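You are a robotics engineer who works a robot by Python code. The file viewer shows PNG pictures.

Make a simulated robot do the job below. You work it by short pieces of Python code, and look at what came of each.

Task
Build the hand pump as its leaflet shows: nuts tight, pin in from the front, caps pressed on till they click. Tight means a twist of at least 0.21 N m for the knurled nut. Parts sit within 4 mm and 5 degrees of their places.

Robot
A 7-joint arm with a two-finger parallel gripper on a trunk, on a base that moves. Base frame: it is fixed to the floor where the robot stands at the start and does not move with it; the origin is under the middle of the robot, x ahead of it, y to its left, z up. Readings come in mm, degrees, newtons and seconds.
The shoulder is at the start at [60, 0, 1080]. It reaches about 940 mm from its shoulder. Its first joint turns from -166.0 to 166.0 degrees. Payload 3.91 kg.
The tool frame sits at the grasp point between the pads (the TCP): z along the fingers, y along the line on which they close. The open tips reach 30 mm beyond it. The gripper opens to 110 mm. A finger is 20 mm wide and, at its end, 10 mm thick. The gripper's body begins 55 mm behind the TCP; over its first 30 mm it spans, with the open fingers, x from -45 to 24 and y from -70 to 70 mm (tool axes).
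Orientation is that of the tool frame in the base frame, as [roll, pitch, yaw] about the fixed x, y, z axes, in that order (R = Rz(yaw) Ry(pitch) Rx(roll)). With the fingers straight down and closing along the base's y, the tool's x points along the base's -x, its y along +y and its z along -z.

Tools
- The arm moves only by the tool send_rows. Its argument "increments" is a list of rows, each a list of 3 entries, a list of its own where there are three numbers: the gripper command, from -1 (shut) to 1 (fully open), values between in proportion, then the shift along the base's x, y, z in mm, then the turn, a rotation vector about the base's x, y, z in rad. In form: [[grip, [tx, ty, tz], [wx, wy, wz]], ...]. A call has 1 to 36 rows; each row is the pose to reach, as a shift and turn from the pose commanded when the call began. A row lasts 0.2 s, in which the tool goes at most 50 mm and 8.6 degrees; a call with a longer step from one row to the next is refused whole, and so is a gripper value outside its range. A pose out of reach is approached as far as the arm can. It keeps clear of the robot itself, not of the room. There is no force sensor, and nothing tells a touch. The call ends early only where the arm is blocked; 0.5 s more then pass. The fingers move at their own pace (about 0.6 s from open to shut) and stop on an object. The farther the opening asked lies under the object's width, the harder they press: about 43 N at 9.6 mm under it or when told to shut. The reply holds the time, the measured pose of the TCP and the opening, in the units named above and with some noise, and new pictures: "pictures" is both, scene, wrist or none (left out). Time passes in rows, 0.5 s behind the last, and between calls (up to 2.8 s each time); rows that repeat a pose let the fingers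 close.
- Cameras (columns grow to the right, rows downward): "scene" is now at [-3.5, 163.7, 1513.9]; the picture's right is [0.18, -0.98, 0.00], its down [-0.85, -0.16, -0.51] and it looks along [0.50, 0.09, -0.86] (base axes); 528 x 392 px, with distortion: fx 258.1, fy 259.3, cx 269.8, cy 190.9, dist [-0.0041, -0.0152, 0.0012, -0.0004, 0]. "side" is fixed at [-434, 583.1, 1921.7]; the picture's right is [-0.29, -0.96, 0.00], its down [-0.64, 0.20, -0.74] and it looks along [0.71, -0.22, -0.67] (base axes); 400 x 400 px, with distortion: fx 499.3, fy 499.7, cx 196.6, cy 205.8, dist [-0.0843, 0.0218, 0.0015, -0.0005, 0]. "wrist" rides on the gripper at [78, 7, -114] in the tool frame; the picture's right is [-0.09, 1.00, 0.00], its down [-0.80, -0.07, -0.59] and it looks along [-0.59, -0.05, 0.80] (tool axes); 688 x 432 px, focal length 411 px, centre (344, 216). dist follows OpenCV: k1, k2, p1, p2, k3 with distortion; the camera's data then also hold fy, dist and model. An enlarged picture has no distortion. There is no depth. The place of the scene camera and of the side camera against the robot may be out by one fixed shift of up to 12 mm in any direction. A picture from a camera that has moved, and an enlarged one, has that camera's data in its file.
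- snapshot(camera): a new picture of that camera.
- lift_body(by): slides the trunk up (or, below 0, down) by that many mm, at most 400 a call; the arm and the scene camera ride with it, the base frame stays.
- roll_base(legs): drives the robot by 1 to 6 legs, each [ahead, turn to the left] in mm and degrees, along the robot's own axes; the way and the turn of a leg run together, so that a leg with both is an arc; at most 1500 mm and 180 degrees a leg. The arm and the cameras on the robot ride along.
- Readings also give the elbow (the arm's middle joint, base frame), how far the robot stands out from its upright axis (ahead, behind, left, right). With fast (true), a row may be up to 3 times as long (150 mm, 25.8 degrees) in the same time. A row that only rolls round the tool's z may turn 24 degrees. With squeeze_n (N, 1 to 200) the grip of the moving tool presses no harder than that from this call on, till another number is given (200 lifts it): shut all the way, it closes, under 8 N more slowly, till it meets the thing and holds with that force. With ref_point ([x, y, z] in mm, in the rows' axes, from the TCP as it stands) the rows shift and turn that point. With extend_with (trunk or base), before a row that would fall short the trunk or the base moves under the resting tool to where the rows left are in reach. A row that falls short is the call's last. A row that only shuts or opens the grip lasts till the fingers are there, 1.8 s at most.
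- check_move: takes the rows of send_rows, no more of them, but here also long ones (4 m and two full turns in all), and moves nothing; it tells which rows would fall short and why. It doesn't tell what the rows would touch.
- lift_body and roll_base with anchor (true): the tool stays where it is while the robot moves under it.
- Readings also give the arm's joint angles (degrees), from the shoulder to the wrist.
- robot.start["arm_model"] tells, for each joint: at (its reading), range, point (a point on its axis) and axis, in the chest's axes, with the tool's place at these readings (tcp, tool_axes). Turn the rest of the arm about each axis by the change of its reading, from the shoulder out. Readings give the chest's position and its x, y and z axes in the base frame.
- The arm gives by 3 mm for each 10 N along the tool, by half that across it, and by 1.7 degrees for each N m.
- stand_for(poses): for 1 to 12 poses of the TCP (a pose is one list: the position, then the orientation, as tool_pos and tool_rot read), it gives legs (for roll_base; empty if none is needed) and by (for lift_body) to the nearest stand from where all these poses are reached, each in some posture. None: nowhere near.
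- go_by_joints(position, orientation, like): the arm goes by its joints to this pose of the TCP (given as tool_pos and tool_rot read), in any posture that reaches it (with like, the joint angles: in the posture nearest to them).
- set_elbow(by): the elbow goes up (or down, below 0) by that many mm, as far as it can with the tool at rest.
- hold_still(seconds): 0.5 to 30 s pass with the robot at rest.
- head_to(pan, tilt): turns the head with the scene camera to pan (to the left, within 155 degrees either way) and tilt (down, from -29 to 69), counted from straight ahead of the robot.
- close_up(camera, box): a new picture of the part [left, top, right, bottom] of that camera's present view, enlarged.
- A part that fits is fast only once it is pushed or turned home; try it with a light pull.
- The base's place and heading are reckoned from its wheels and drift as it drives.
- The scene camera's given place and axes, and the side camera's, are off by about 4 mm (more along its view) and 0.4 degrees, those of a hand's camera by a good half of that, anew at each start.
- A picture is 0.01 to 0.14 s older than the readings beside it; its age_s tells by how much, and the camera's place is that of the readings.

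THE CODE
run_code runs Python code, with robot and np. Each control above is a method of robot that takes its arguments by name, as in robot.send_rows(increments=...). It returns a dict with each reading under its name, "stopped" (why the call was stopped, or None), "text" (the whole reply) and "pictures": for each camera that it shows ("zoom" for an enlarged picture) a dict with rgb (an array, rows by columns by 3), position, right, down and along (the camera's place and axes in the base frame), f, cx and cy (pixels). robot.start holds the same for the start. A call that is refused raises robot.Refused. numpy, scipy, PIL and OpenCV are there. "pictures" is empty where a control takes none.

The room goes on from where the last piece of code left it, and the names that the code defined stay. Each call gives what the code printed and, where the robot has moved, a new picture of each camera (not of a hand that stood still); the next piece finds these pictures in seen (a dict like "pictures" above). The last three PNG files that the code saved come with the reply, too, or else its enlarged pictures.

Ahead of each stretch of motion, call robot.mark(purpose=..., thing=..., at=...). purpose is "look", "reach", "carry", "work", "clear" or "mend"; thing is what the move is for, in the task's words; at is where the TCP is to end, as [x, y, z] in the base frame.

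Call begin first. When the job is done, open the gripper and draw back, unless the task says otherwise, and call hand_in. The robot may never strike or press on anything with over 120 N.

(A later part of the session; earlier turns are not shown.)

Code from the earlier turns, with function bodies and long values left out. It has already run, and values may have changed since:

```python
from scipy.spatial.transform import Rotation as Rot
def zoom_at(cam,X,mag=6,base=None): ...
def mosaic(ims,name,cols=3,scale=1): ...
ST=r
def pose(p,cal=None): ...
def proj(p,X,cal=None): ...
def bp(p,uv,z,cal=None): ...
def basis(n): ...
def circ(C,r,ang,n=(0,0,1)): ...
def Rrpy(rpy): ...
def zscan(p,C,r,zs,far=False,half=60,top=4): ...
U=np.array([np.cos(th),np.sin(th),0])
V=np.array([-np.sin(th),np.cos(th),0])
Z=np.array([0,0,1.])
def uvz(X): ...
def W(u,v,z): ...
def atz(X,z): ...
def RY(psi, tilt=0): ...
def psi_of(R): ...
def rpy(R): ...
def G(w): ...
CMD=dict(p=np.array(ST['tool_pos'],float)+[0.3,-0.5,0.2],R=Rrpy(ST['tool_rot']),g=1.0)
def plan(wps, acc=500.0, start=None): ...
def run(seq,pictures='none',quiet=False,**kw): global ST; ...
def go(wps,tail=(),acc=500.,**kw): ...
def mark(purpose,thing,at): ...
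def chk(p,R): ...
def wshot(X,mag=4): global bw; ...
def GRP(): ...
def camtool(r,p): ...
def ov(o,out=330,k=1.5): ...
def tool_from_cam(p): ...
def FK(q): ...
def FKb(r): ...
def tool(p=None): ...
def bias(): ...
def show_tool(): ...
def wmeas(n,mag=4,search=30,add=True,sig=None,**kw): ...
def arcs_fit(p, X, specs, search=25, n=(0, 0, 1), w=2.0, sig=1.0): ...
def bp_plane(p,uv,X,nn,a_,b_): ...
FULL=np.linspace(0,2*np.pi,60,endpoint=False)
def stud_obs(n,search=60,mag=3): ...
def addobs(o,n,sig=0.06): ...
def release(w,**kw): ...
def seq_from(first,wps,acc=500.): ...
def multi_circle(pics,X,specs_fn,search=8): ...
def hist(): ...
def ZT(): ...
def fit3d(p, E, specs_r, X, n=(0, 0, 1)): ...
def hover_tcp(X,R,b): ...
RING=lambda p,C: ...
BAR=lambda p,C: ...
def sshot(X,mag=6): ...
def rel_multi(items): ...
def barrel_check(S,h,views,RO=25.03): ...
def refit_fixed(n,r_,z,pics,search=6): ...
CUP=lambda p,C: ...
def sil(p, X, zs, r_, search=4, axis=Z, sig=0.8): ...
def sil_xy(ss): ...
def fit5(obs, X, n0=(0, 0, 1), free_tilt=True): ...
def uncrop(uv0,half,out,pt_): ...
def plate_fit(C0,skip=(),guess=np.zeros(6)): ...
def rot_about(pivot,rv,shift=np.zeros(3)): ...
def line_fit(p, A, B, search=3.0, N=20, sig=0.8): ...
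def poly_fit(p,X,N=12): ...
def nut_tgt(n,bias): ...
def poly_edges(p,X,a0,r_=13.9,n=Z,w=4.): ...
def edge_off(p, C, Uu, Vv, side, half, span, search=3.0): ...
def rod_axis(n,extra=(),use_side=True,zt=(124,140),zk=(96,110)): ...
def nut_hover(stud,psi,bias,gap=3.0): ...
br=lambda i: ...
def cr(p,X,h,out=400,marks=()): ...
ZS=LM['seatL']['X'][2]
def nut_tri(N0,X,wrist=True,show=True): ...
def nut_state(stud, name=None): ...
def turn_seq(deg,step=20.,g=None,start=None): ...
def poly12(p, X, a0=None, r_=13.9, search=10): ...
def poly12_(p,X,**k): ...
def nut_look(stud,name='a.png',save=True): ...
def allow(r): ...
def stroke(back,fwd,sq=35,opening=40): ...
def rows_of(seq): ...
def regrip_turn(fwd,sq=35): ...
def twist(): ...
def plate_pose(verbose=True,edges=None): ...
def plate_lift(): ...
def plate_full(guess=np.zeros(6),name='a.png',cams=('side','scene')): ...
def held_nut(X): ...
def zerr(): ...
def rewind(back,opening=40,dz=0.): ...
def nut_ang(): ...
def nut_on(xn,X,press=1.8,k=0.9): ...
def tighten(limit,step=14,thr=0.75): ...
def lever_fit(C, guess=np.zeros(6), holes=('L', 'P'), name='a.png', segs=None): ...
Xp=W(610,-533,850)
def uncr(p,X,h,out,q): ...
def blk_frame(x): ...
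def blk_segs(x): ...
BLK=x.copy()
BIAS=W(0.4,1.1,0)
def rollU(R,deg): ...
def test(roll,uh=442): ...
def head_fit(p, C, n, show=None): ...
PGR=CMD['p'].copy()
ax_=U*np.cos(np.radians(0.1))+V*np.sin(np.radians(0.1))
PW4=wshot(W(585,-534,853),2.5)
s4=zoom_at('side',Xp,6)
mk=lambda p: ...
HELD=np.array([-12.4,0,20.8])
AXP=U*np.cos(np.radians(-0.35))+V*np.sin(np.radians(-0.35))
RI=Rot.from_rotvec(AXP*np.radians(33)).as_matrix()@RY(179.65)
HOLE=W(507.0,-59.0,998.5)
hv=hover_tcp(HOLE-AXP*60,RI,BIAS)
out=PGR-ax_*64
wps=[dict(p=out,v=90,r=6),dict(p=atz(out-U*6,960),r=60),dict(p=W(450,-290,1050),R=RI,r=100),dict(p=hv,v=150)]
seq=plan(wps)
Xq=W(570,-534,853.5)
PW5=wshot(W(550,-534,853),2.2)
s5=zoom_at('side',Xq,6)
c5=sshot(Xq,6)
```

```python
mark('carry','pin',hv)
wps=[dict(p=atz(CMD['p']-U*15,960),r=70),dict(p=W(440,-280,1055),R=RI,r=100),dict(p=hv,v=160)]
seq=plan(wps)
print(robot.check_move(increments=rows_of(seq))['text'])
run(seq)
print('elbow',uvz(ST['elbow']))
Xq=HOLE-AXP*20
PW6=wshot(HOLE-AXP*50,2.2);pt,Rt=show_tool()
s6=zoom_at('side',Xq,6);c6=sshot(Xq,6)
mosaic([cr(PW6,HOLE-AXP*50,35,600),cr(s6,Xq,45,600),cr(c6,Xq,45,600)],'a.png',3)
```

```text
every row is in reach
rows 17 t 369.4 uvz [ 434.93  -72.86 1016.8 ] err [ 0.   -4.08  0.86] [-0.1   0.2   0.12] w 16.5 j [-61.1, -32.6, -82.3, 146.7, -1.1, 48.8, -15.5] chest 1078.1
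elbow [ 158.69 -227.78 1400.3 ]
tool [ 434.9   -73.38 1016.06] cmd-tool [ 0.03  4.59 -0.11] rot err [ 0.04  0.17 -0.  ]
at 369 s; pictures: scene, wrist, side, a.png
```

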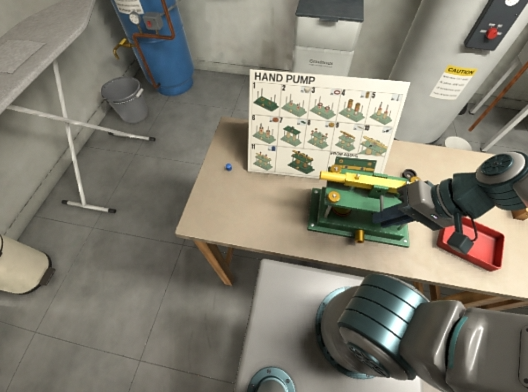

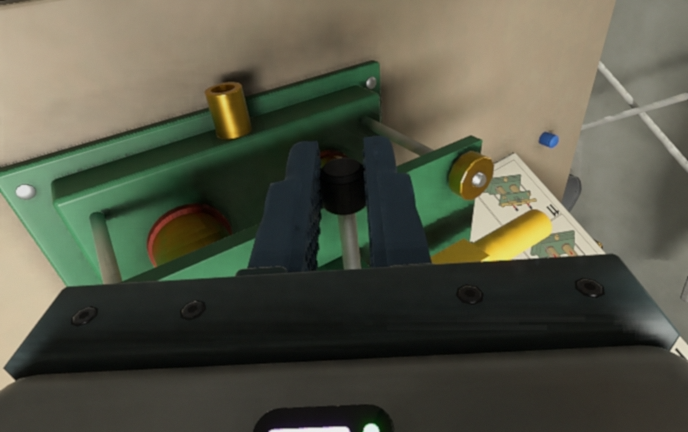

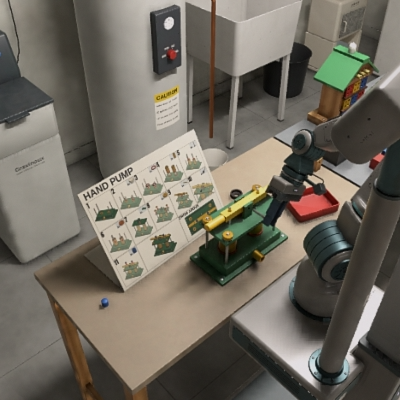

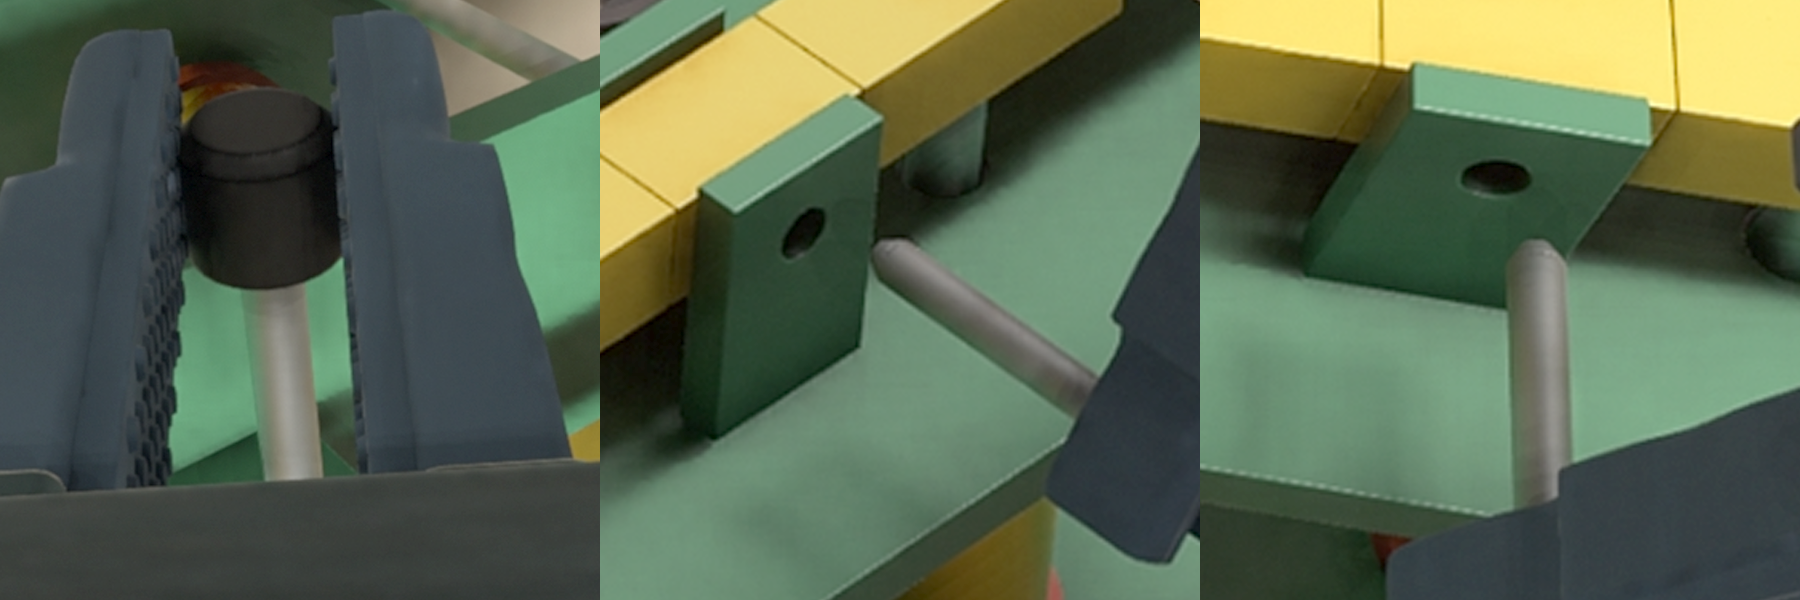

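```python
def pin_axis(X,views_,spans,search=5):
    # X: a point on the guessed axis at the hole's plane; spans: distances along the axis; returns offsets (v,z) at the hole's plane and slopes
    A=[];b=[];ims=[]
    for p,sp in zip(views_,spans):
        mk=[]
        for s0,s1 in sp:
            o=sil(p,X,np.linspace(s0,s1,10),4.0,search,axis=AXP);l=o['lat'];sm=(s0+s1)/2
            d=(o['pt']-(HOLE+AXP*sm))@l;lv,lz=l@np.cross(Z,AXP),l@Z
            A.append([lv,lz,lv*sm,lz*sm]);b.append(d);mk.append((o['E'],(255,0,255)))
            print(p['cam'],sm,'lat %.2f %.2f d %.2f r %.2f sc %.2f'%(lv,lz,d,o['r'],o['sc']))
        ims.append(cr(p,X+AXP*np.mean(sp),30,500,mk))
    mosaic(ims,'a.png',3)
    return np.array(A),np.array(b)
X=HOLE-V*3
A,b=pin_axis(X,[s6,c6,PW6],[[(-27,-18),(-37,-28),(-46,-38)],[(-27,-18),(-37,-28),(-46,-38)],[(-50,-42),(-41,-30)]],3)
x=np.linalg.lstsq(A[:6],b[:6],rcond=None)[0];print('fixed cams',x[:2],np.degrees(x[2:]),A@x-b)
x=np.linalg.lstsq(A,b,rcond=None)[0];print('all',x[:2],np.degrees(x[2:]),A@x-b)
for p in (s6,c6):
    o=arcs_fit(p,HOLE,[(4.5,0,FULL)],6,n=U,w=1.5,sig=0.8);print(uvz(o['C']),o['rms'],o['frac'])
```

```text
side -22.5 lat 0.77 -0.64 d -4.15 r 3.75 sc 0.42
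side -32.5 lat 0.77 -0.64 d -4.12 r 3.72 sc 0.41
side -42.0 lat 0.77 -0.64 d -4.12 r 3.76 sc 0.41
scene -22.5 lat 0.94 -0.35 d -4.60 r 3.76 sc 0.37
scene -32.5 lat 0.94 -0.35 d -4.64 r 3.77 sc 0.45
scene -42.0 lat 0.94 -0.35 d -4.65 r 3.73 sc 0.39
wrist -46.0 lat 0.87 0.50 d -3.06 r 3.75 sc 0.18
wrist -35.5 lat 0.87 0.50 d -3.01 r 3.80 sc 0.32
fixed cams [-4.38  1.26] [0.37 0.56] [ 0.   -0.01  0.   -0.    0.01 -0.   -0.59 -0.54]
all [-4.43  1.18] [-0.13 -0.27] [-0.04 -0.08 -0.09  0.05  0.09  0.11  0.01 -0.09]
[507.  -59.  998.5] 0.26919184964688814 1.0
[507.  -59.  998.5] 0.16324004188674568 1.0
at 369 s; pictures: a.png
```

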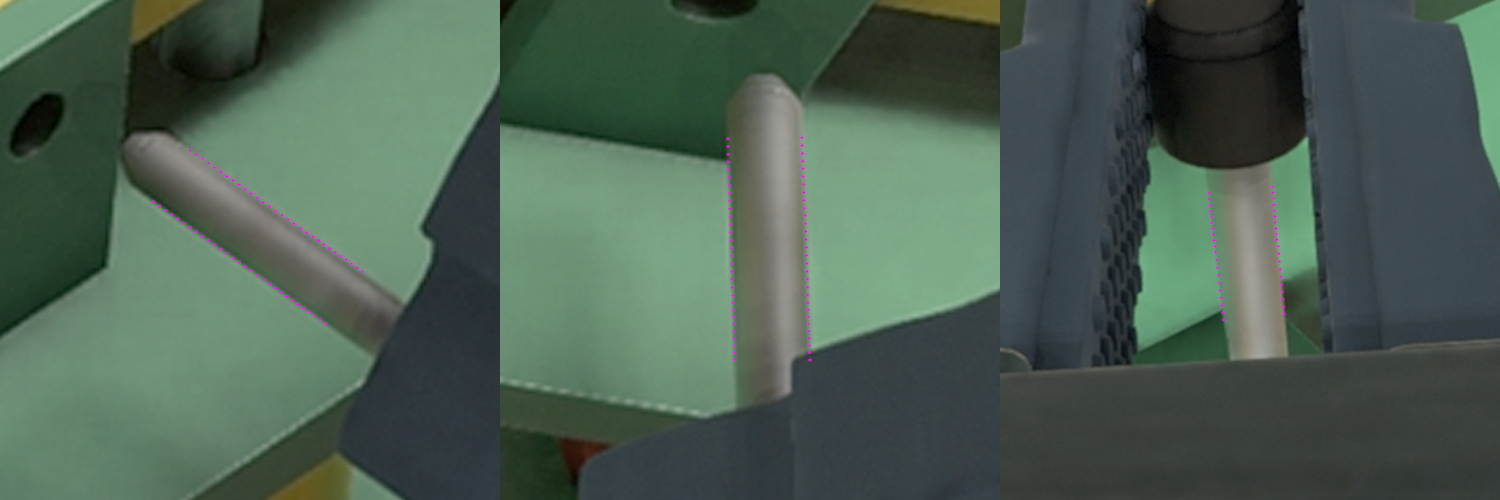

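```python
tg=CMD['p']+AXP*7.5+V*1.0-Z*0.3
mark('carry','pin',tg)
go([dict(p=tg,v=40)])
Xq=HOLE-AXP*15
PW6=wshot(HOLE-AXP*45,2.2);pt,Rt=show_tool()
s6=zoom_at('side',Xq,6);c6=sshot(Xq,6)
A,b=pin_axis(HOLE,[s6,c6,PW6],[[(-20,-11),(-30,-21),(-38,-31)],[(-20,-11),(-30,-21),(-38,-31)],[(-42,-35),(-34,-23)]],3)
x=np.linalg.lstsq(A[:6,:2],b[:6],rcond=None)[0];print('fixed cams',x[:2])
x=np.linalg.lstsq(A,b,rcond=None)[0];print('all',x[:2],np.degrees(x[2:]),A@x-b)
mosaic([cr(s6,HOLE-AXP*5,22,600),cr(c6,HOLE-AXP*5,22,600)],'b.png',2)
```

```text
rows 2 t 370.3 uvz [ 442.43  -72.26 1016.4 ] err [-0.   -4.43  0.76] [-0.1   0.1   0.12] w 16.5 j [-63.5, -32.3, -83.8, 145.8, -0.8, 48.4, -15.2] chest 1078.1
tool [ 442.42  -73.71 1016.86] cmd-tool [ 0.01  5.88 -1.22] rot err [0.06 0.18 0.04]
side -15.5 lat 0.77 -0.64 d -2.95 r 3.95 sc 0.40
side -25.5 lat 0.77 -0.64 d -2.98 r 3.98 sc 0.28
side -34.5 lat 0.77 -0.64 d -2.99 r 3.99 sc 0.29
scene -15.5 lat 0.94 -0.34 d 0.69 r 4.13 sc 0.21
scene -25.5 lat 0.94 -0.34 d -0.09 r 4.00 sc 0.19
scene -34.5 lat 0.94 -0.34 d -0.25 r 4.05 sc 0.20
wrist -38.5 lat 0.86 0.51 d 1.84 r 3.77 sc 0.34
wrist -28.5 lat 0.86 0.51 d -2.83 r 3.91 sc 0.42
fixed cams [3.29 8.63]
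all [-2.51 -2.25] [-2.87 -7.48] [ 1.76  1.35  0.95 -2.23 -1.44 -1.26 -0.91  2.66]
at 370 s; pictures: scene, wrist, side, a.png, b.png
```

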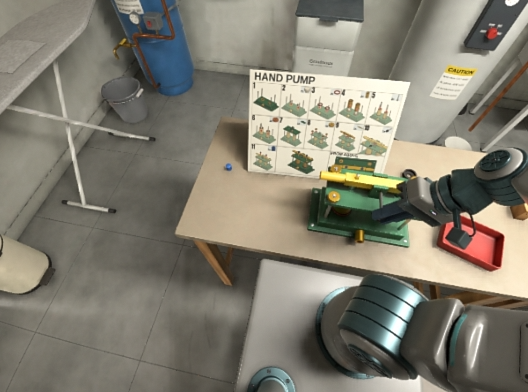

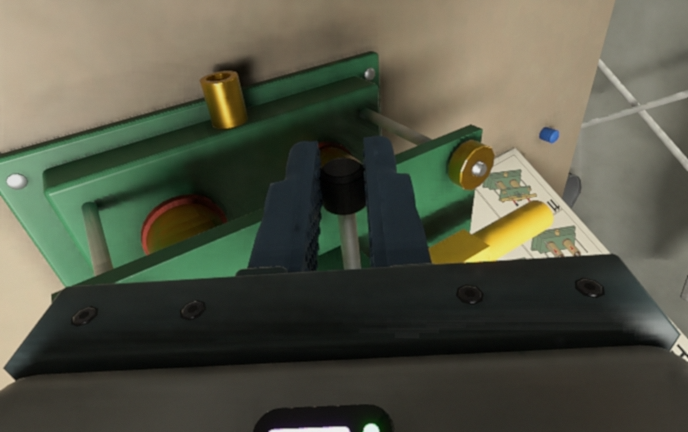

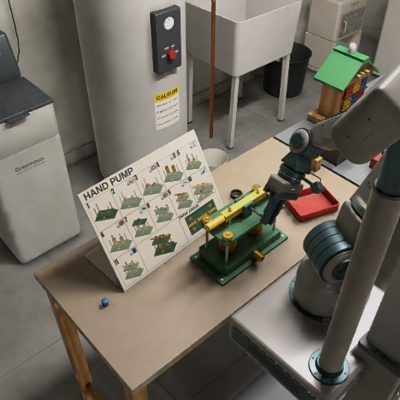

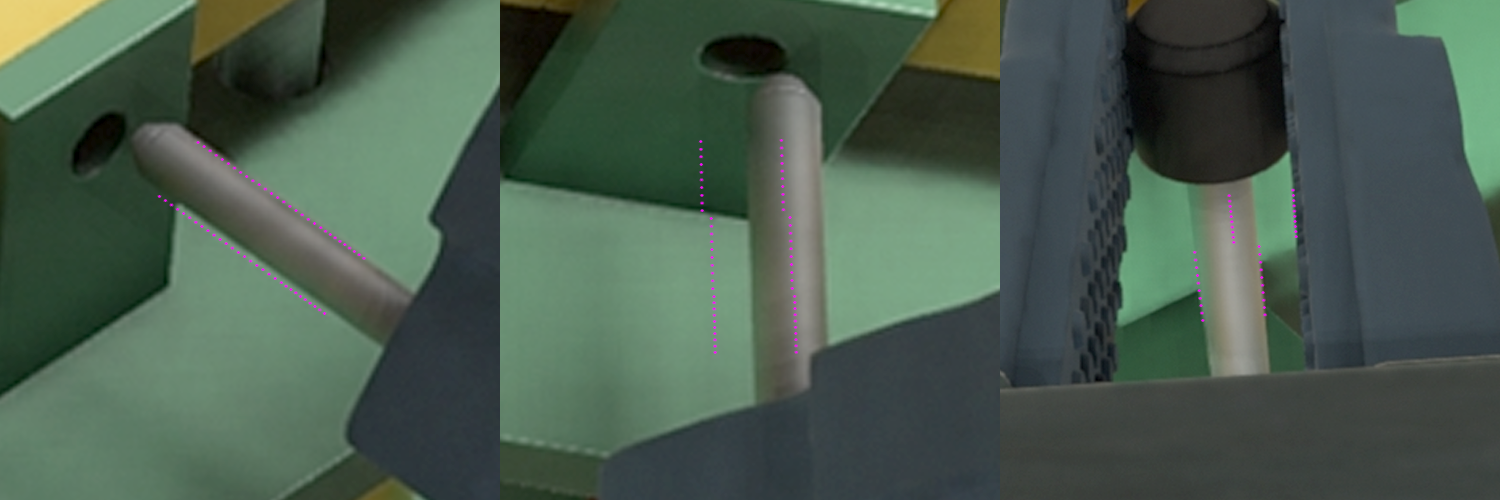

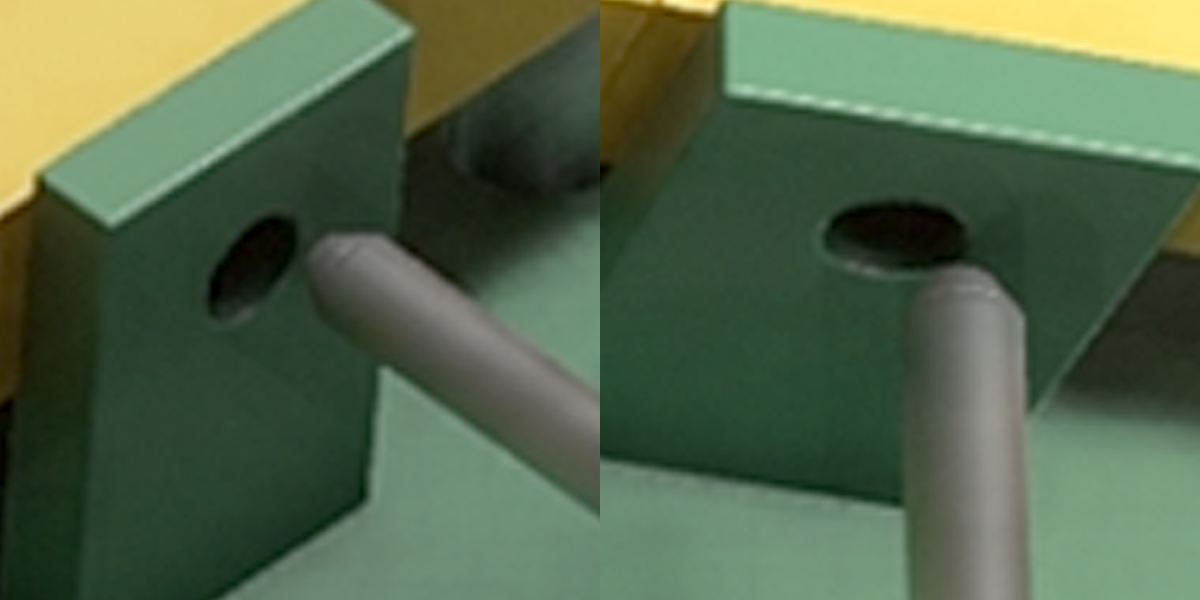

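```python
CMD['p']=CMD['p']+W(0.3,-3.4,0.9)
A,b=pin_axis(HOLE-V*3.6+Z*0.9,[s6,c6,PW6],[[(-20,-11),(-30,-21),(-38,-31)],[(-20,-11),(-30,-21),(-38,-31)],[(-42,-35),(-34,-23)]],2)
x=np.linalg.lstsq(A[:6,:2],b[:6],rcond=None)[0];print('fixed cams',x[:2])
x=np.linalg.lstsq(A,b,rcond=None)[0];print('all',x[:2],np.degrees(x[2:]),A@x-b)
print(uvz(CMD['p']))
```

```text
side -15.5 lat 0.77 -0.64 d -3.45 r 3.76 sc 0.49
side -25.5 lat 0.77 -0.64 d -3.40 r 3.73 sc 0.41
side -34.5 lat 0.77 -0.64 d -3.40 r 3.74 sc 0.41
scene -15.5 lat 0.94 -0.35 d -3.68 r 3.80 sc 0.33
scene -25.5 lat 0.94 -0.35 d -3.71 r 3.77 sc 0.42
scene -34.5 lat 0.94 -0.35 d -3.71 r 3.75 sc 0.41
wrist -38.5 lat 0.87 0.50 d -2.89 r 3.76 sc 0.18
wrist -28.5 lat 0.87 0.50 d -2.81 r 3.82 sc 0.42
fixed cams [-3.55  1.08]
all [-3.46  1.25] [0.44 0.79] [ 0.03  0.01  0.05 -0.03 -0.03 -0.05 -0.01  0.05]
[ 442.73  -71.23 1016.54]
at 370 s; pictures: a.png
```

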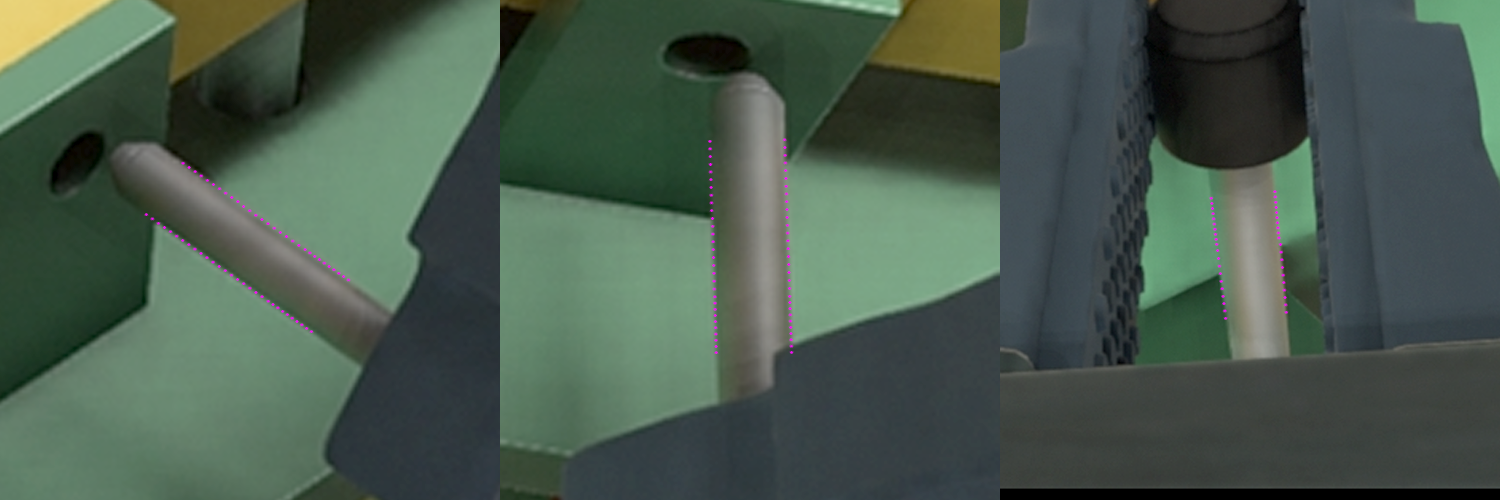

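```python
p1=CMD['p']+AXP*2.5+V*3.35-Z*1.0;tg=p1+AXP*9
mark('carry','pin',tg)
go([dict(p=p1,v=20,r=1),dict(p=tg,v=20)])
PW6=wshot(HOLE-AXP*35,2.2);pt,Rt=show_tool()
s6=zoom_at('side',Xq,6);c6=sshot(Xq,6)
A,b=pin_axis(HOLE,[s6,c6,PW6],[[(-10,-3),(-22,-11)],[(-10,-3),(-22,-11)],[(-30,-22),(-22,-14)]],2)
x=np.linalg.lstsq(A[:4,:2],b[:4],rcond=None)[0];print('fixed cams',x[:2])
x=np.linalg.lstsq(A[:,:2],b,rcond=None)[0];print('all',x[:2])
```

```text
rows 4 t 371.5 uvz [ 454.74  -68.23 1014.5 ] err [ 0.51 -0.27 -1.04] [-0.1   0.2   0.12] w 16.5 j [-67.6, -31.9, -86.2, 144.4, -0.2, 47.5, -14.6] chest 1078.1
tool [ 454.2   -69.83 1015.35] cmd-tool [0.03 1.88 0.19] rot err [-0.01  0.06  0.01]
side -6.5 lat 0.77 -0.64 d -0.27 r 3.79 sc 0.44
side -16.5 lat 0.77 -0.64 d -0.30 r 3.73 sc 0.39
scene -6.5 lat 0.94 -0.35 d -0.39 r 3.78 sc 0.38
scene -16.5 lat 0.94 -0.35 d -0.33 r 3.85 sc 0.47
wrist -26.0 lat 0.87 0.50 d -0.20 r 3.81 sc 0.40
wrist -18.0 lat 0.87 0.50 d -0.13 r 3.76 sc 0.39
fixed cams [-0.39 -0.02]
all [-0.29  0.15]
at 371 s; pictures: scene, wrist, side, a.png
```

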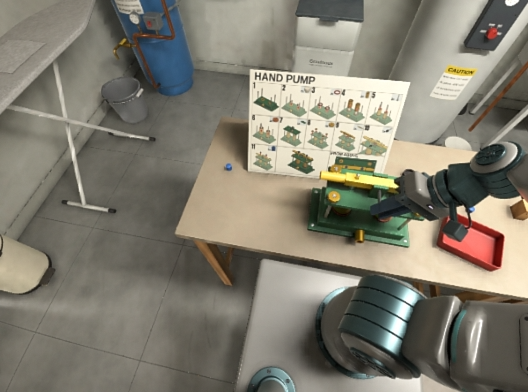

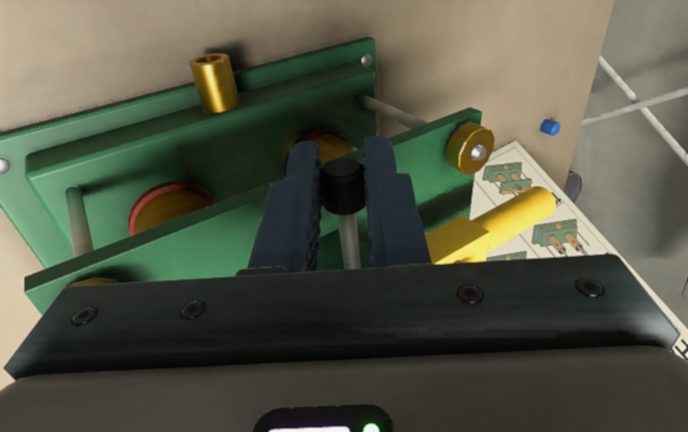

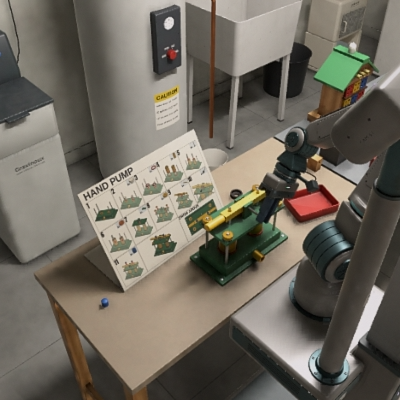

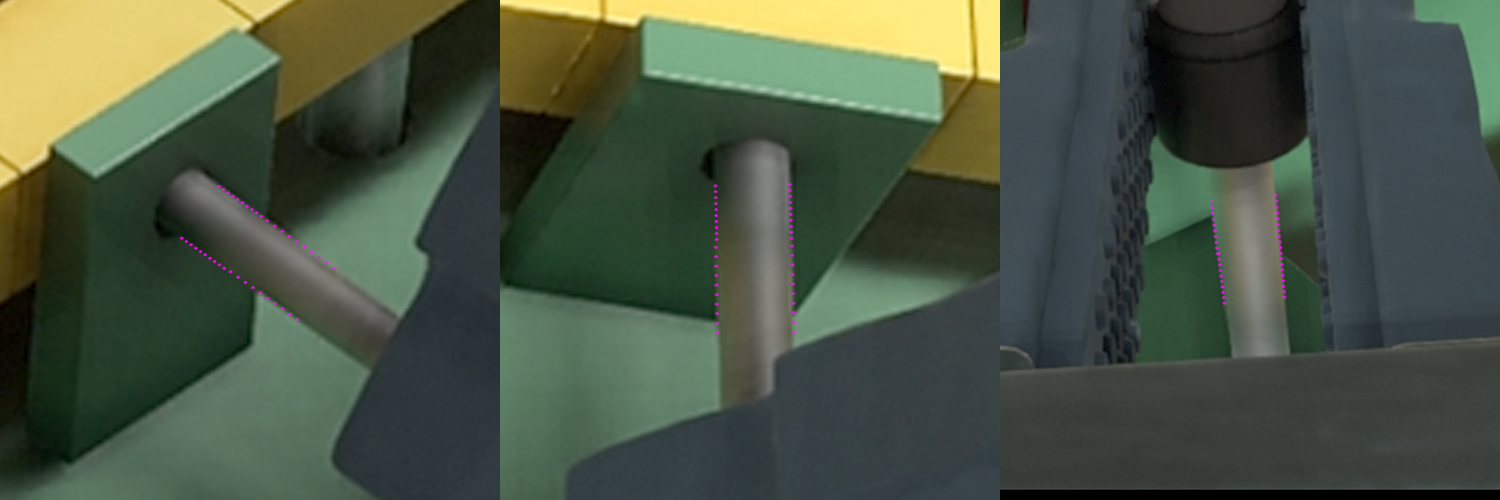

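```python
def head_in_tool(p):
    pt,Rt=tool(p);C=pt+Rt@HELD;n=-Rt[:,0]
    a_,b_=basis(n);o_,_=pose(p);vd=o_-C;vd-=n*(vd@n);a0=np.arctan2(vd@b_,vd@a_);near=a0+np.radians(np.linspace(-60,60,24))
    o=arcs_fit(p,C,[(9.,0,near),(9.,-14,near),(7.,-16,FULL)],14,n=n,w=3,sig=1.2)
    q=Rt.T@(o['C']-pt);cam=Rt.T@(o_-pt);q2=cam+(q-cam)*(HELD[2]-cam[2])/(q[2]-cam[2]);return q2,o
print('head before',head_in_tool(PW6)[0])
tg=CMD['p']+AXP*36.5
mark('work','pin',tg+AXP*4)
go([dict(p=tg,v=28)])
PW7=wshot(HOLE-AXP*8,2.2);pt,Rt=show_tool()
q,o=head_in_tool(PW7);print('head',q,'gap',(HOLE-(pt+Rt@q))@AXP)
X=W(527.45,-59.44,ZS+123)
s7=zoom_at('side',X,6);c7=sshot(X,6)
mosaic([cr(PW7,HOLE-AXP*8,30,600,[(o['E'],(255,0,255))]),cr(s7,X,60,600),cr(c7,X,60,600)],'a.png',3)
```

```text
head before [-12.08  -0.19  20.8 ]
rows 7 t 373.2 uvz [ 490.17  -69.79 1015.5 ] err [-0.56 -1.62 -0.04] [-0.1   0.2   0.12] w 16.5 j [-78.0, -32.3, -93.3, 139.3, -0.3, 47.1, -12.9] chest 1078.2
tool [ 490.73  -70.61 1015.17] cmd-tool [0.   2.43 0.38] rot err [0.11 0.21 0.22]
head [-12.07  -0.21  20.8 ] gap 4.238105956237232
at 373 s; pictures: scene, wrist, side, a.png
```

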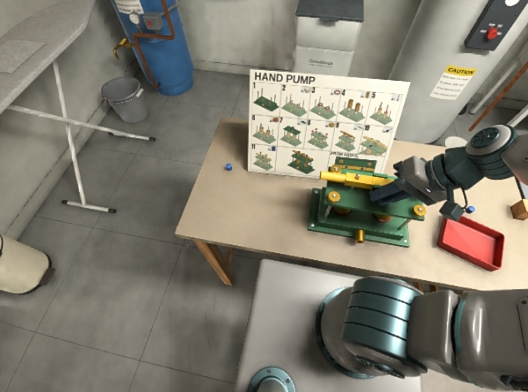

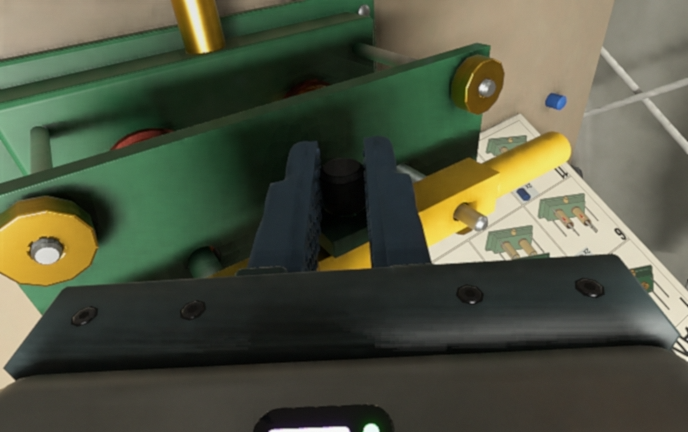

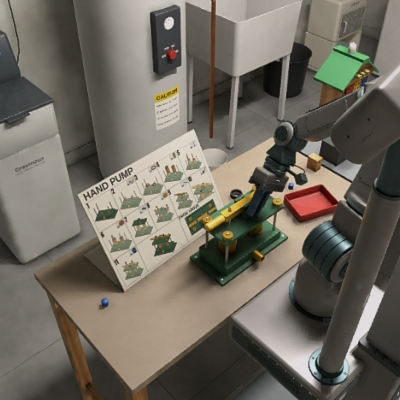

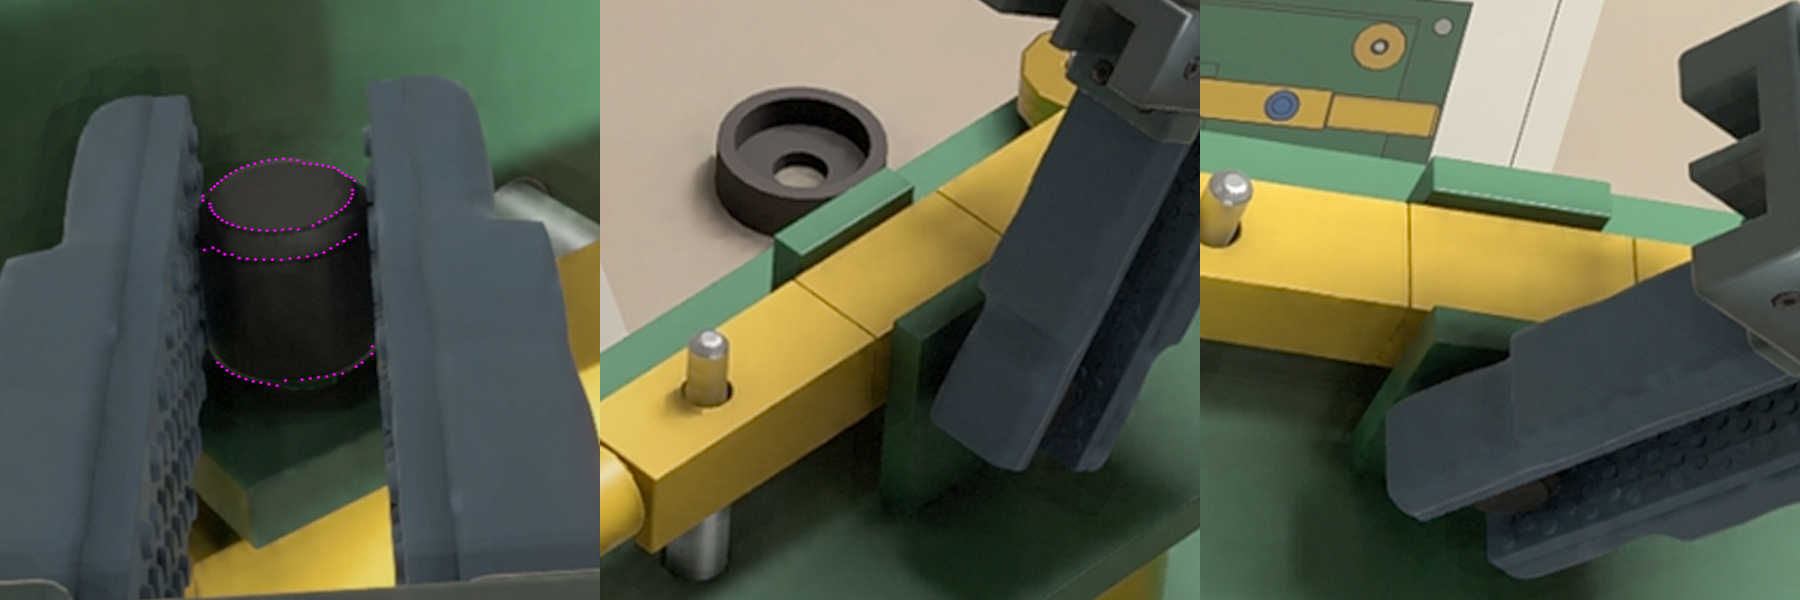

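```python
def lug_gap(p):
    # gap between the head's inner face and the lug's front face, within one hand picture
    pt,Rt=tool(p);q,o=head_in_tool(p);VP=np.cross(Z,AXP)
    T=HOLE+Z*13.3;E=line_fit(p,T+VP*3,T-VP*13,10,12,1.2);d=np.median((bp(p,E,T[2])-T)@AXP)
    dz=(pt+Rt@q-HOLE)
    return q,(T-(pt+Rt@q))@AXP+d,E,o
q,g0,E,o=lug_gap(PW7);print('before',q,g0)
P_PIN0=CMD['p'].copy();tg=P_PIN0+AXP*7.2
mark('work','pin',tg)
go([dict(p=tg,v=10)])
PW8=wshot(HOLE-AXP*8,2.2);pt,Rt=show_tool()
q,g1,E8,o8=lug_gap(PW8);print('after',q,g1,'gap by pose',(HOLE-(pt+Rt@q))@AXP)
s8=zoom_at('side',X,6);c8=sshot(X,6)
mosaic([cr(PW7,HOLE-AXP*8,30,600,[(E,(255,0,255))]),cr(PW8,HOLE-AXP*8,30,600,[(E8,(255,0,255)),(o8['E'],(0,255,0))]),cr(s8,X,60,600)],'a.png',3)
```

```text
before [-12.07  -0.21  20.8 ] 4.181691661690592
rows 4 t 374.3 uvz [ 494.53  -70.09 1015.3 ] err [-3.4  -1.88 -0.24] [0.   0.5  0.22] w 16.5 j [-79.9, -32.4, -94.5, 138.4, -0.4, 47.4, -12.3] chest 1077.6
tool [ 494.27  -70.68 1015.92] cmd-tool [ 3.66  2.46 -0.38] rot err [0.02 0.41 0.28]
after [-12.1   -0.18  20.8 ] 0.9191666869286856 gap by pose 0.7433008892138028
at 374 s; pictures: scene, wrist, side, a.png
```

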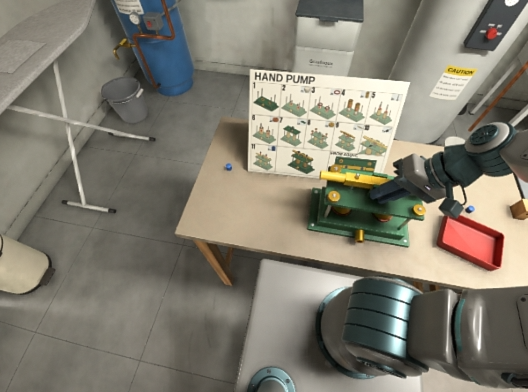

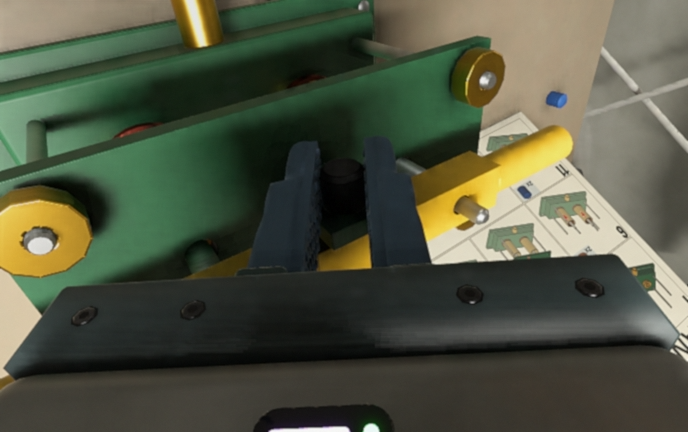

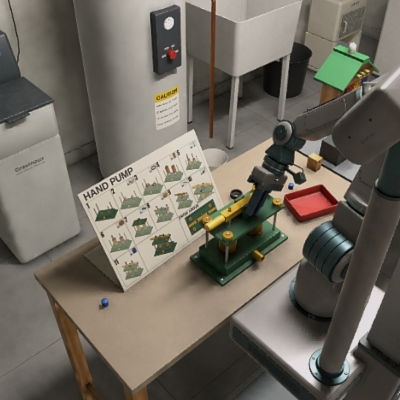

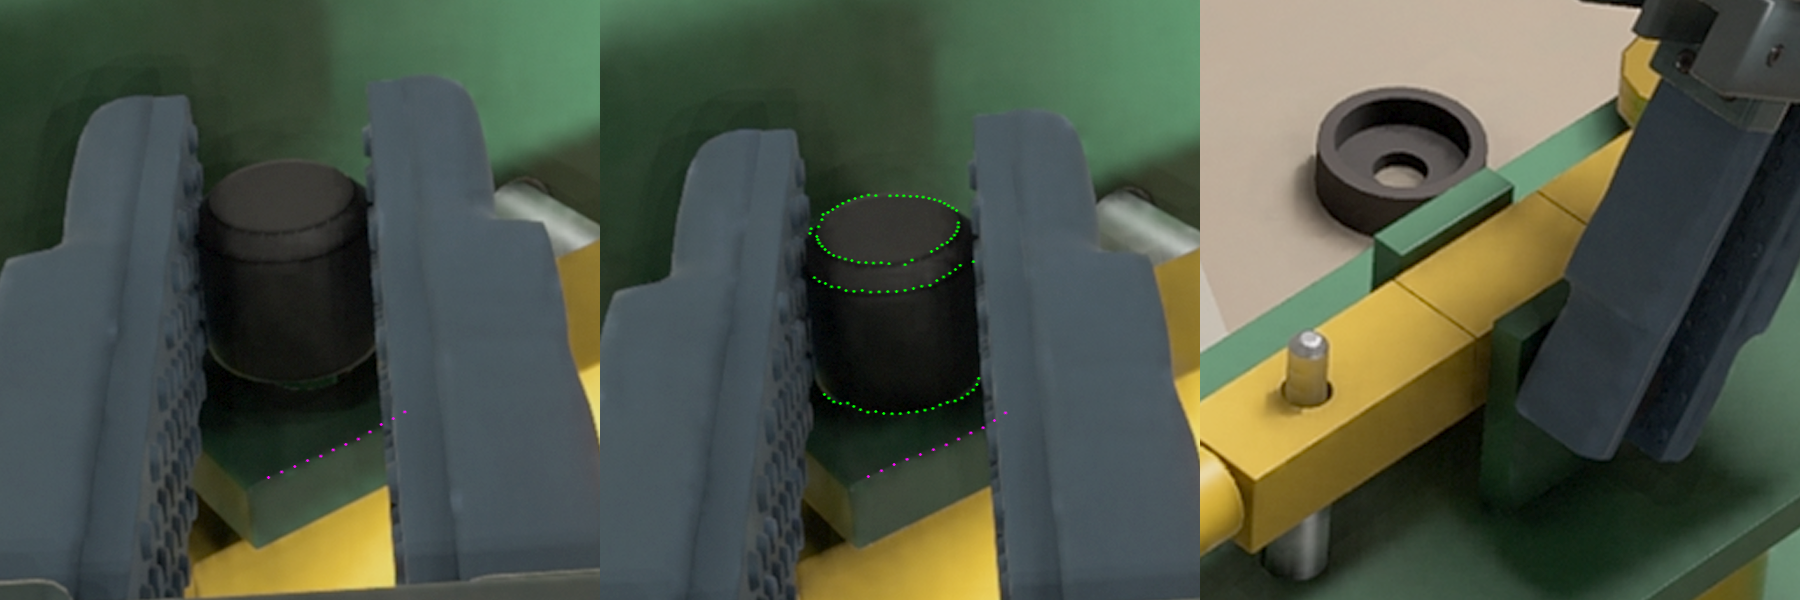

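```python
tg=P_PIN0+AXP*9.3
go([dict(p=tg,v=10)])
PW9=wshot(HOLE-AXP*8,2.2);pt,Rt=show_tool()
q,g1,E9,o9=lug_gap(PW9);print('after',q,g1,'gap by pose',(HOLE-(pt+Rt@q))@AXP)
s9=zoom_at('side',X,6);c9=sshot(X,6)
gam=lambda i:(255*(i/255.)**0.6).astype(np.uint8)
mosaic([gam(cr(p,tool(p)[0]+tool(p)[1]@HELD,22,600)) for p in (PW7,PW8,PW9)],'a.png',3)
```

```text
rows 2 t 374.8 uvz [ 494.66  -70.04 1015.3 ] err [-5.37 -1.81 -0.24] [0.   0.6  0.22] w 16.5 j [-80.1, -32.4, -94.7, 138.4, -0.4, 47.5, -12.2] chest 1077.6
tool [ 494.37  -70.65 1015.99] cmd-tool [ 5.66  2.42 -0.44] rot err [0.03 0.51 0.32]
after [-12.02  -0.19  20.8 ] 0.8568400658733062 gap by pose 0.7563669681502129
at 375 s; pictures: scene, wrist, side, a.png
```

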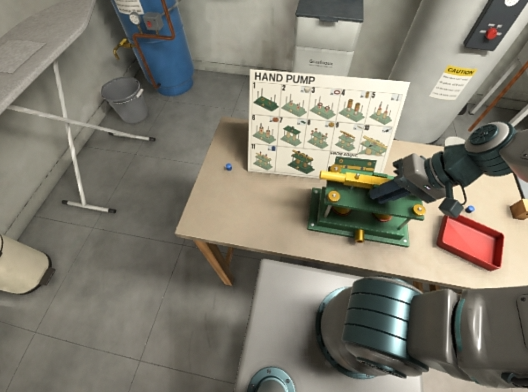

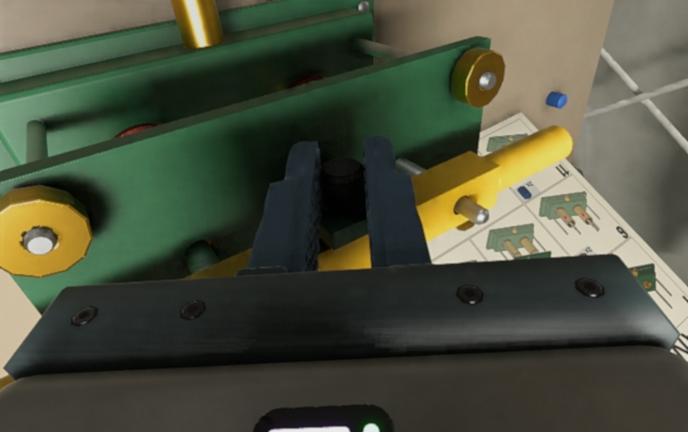

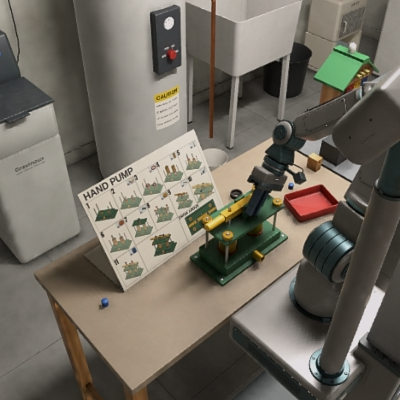

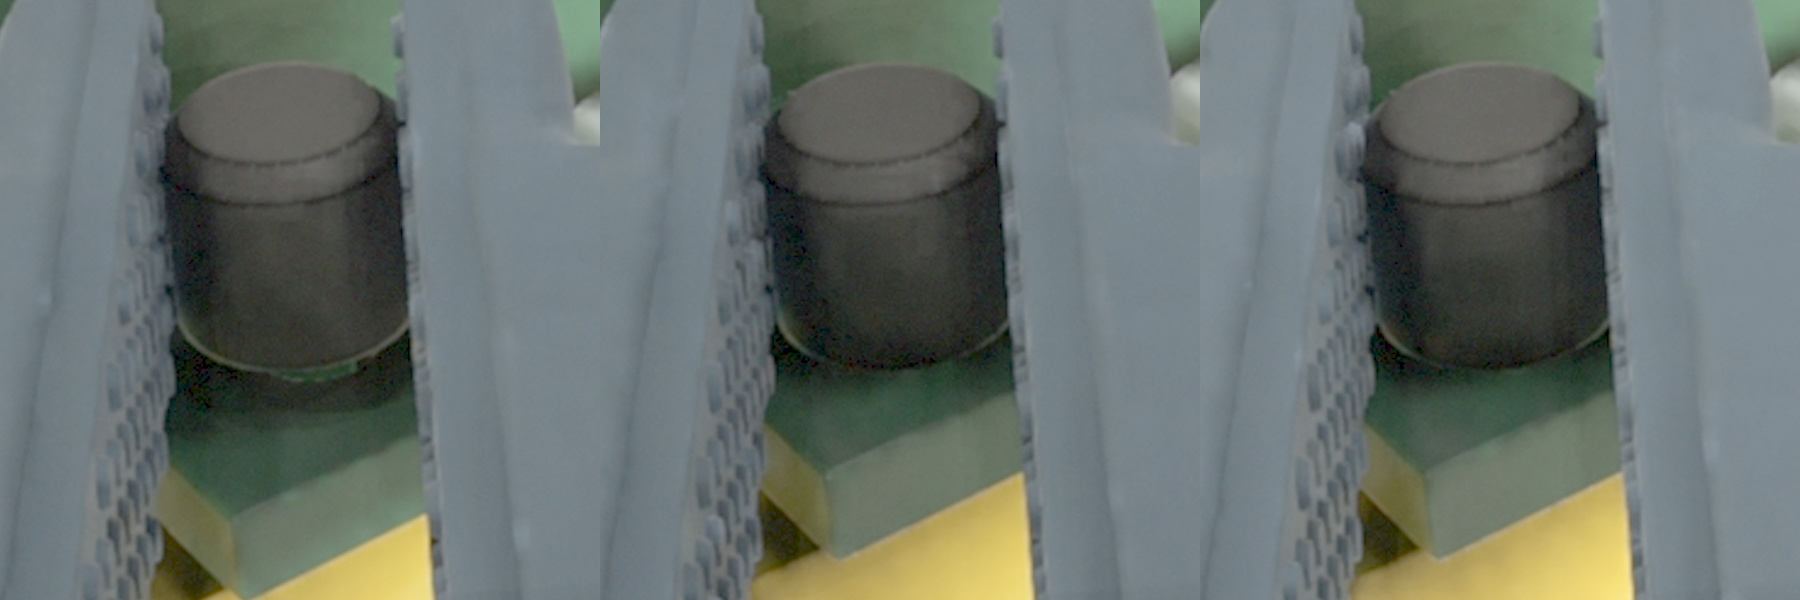

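```python
tg=P_PIN0+AXP*2.2
mark('work','pin',tg)
go([dict(p=tg,v=15)])
PW10=wshot(HOLE-AXP*8,2.2);pt,Rt=show_tool()
q,g1,E10,o10=lug_gap(PW10);print('after',q,g1,'gap by pose',(HOLE-(pt+Rt@q))@AXP)
mosaic([gam(cr(p,tool(p)[0]+tool(p)[1]@HELD,22,600)) for p in (PW7,PW9,PW10)],'a.png',3)
```

```text
rows 3 t 375.8 uvz [ 493.69  -69.28 1014.1 ] err [ 0.75 -1.09 -1.44] [-0.1   0.2   0.02] w 16.5 j [-78.8, -32.3, -93.7, 139.0, -0.3, 47.0, -12.6] chest 1078.5
tool [ 493.24  -71.36 1015.58] cmd-tool [-0.31  3.17 -0.04] rot err [0.02 0.06 0.08]
after [-12.07  -0.17  20.8 ] 1.5835043599003613 gap by pose 1.646758871906848
at 376 s; pictures: scene, wrist, side, a.png
```

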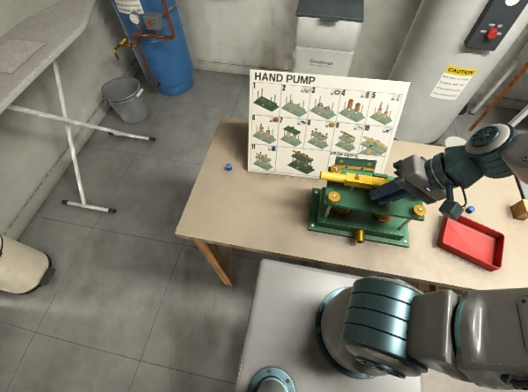

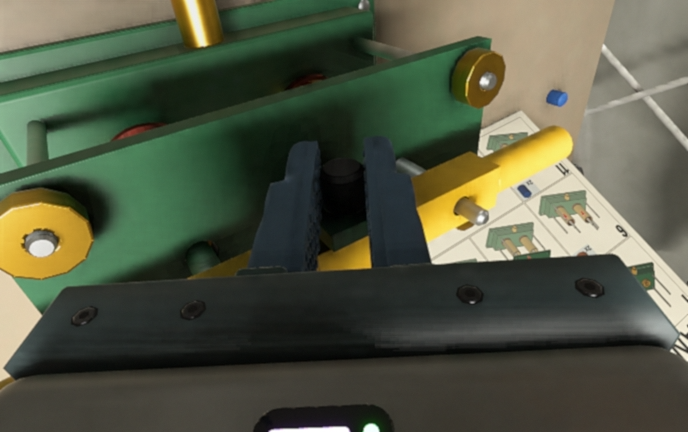

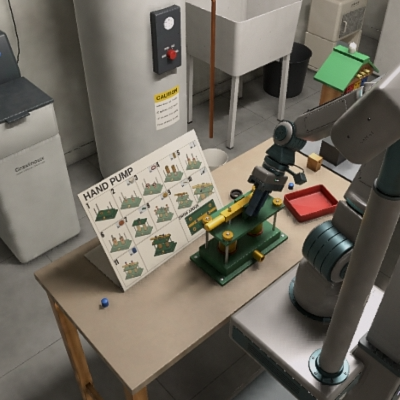

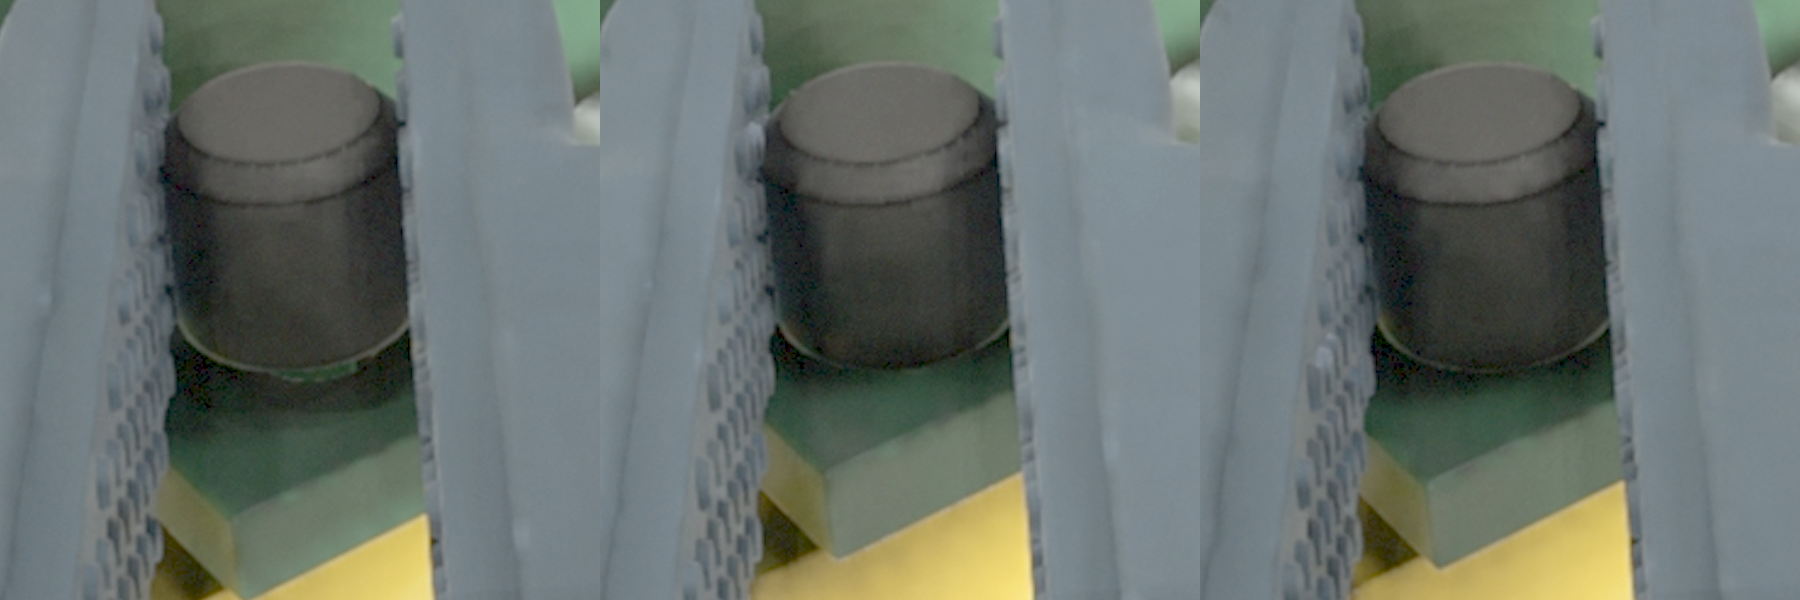

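```python
c10=sshot(X,6);s10=zoom_at('side',X,6)
Hh=HOLE+W(0,-0.3,0)
ims=[]
for p in (c7,c9,c10,s7,s9,s10):
    mk=[(proj(p,circ(Hh-AXP*16,7,FULL[::3],AXP)),(255,255,0)),(proj(p,circ(Hh-AXP*14,9,FULL[::3],AXP)),(0,255,0))]
    ims.append((255*(cr(p,HOLE-AXP*12,25,600,mk)/255.)**0.6).astype(np.uint8))
mosaic(ims,'a.png',3)
```

```text
at 376 s; pictures: a.png
```

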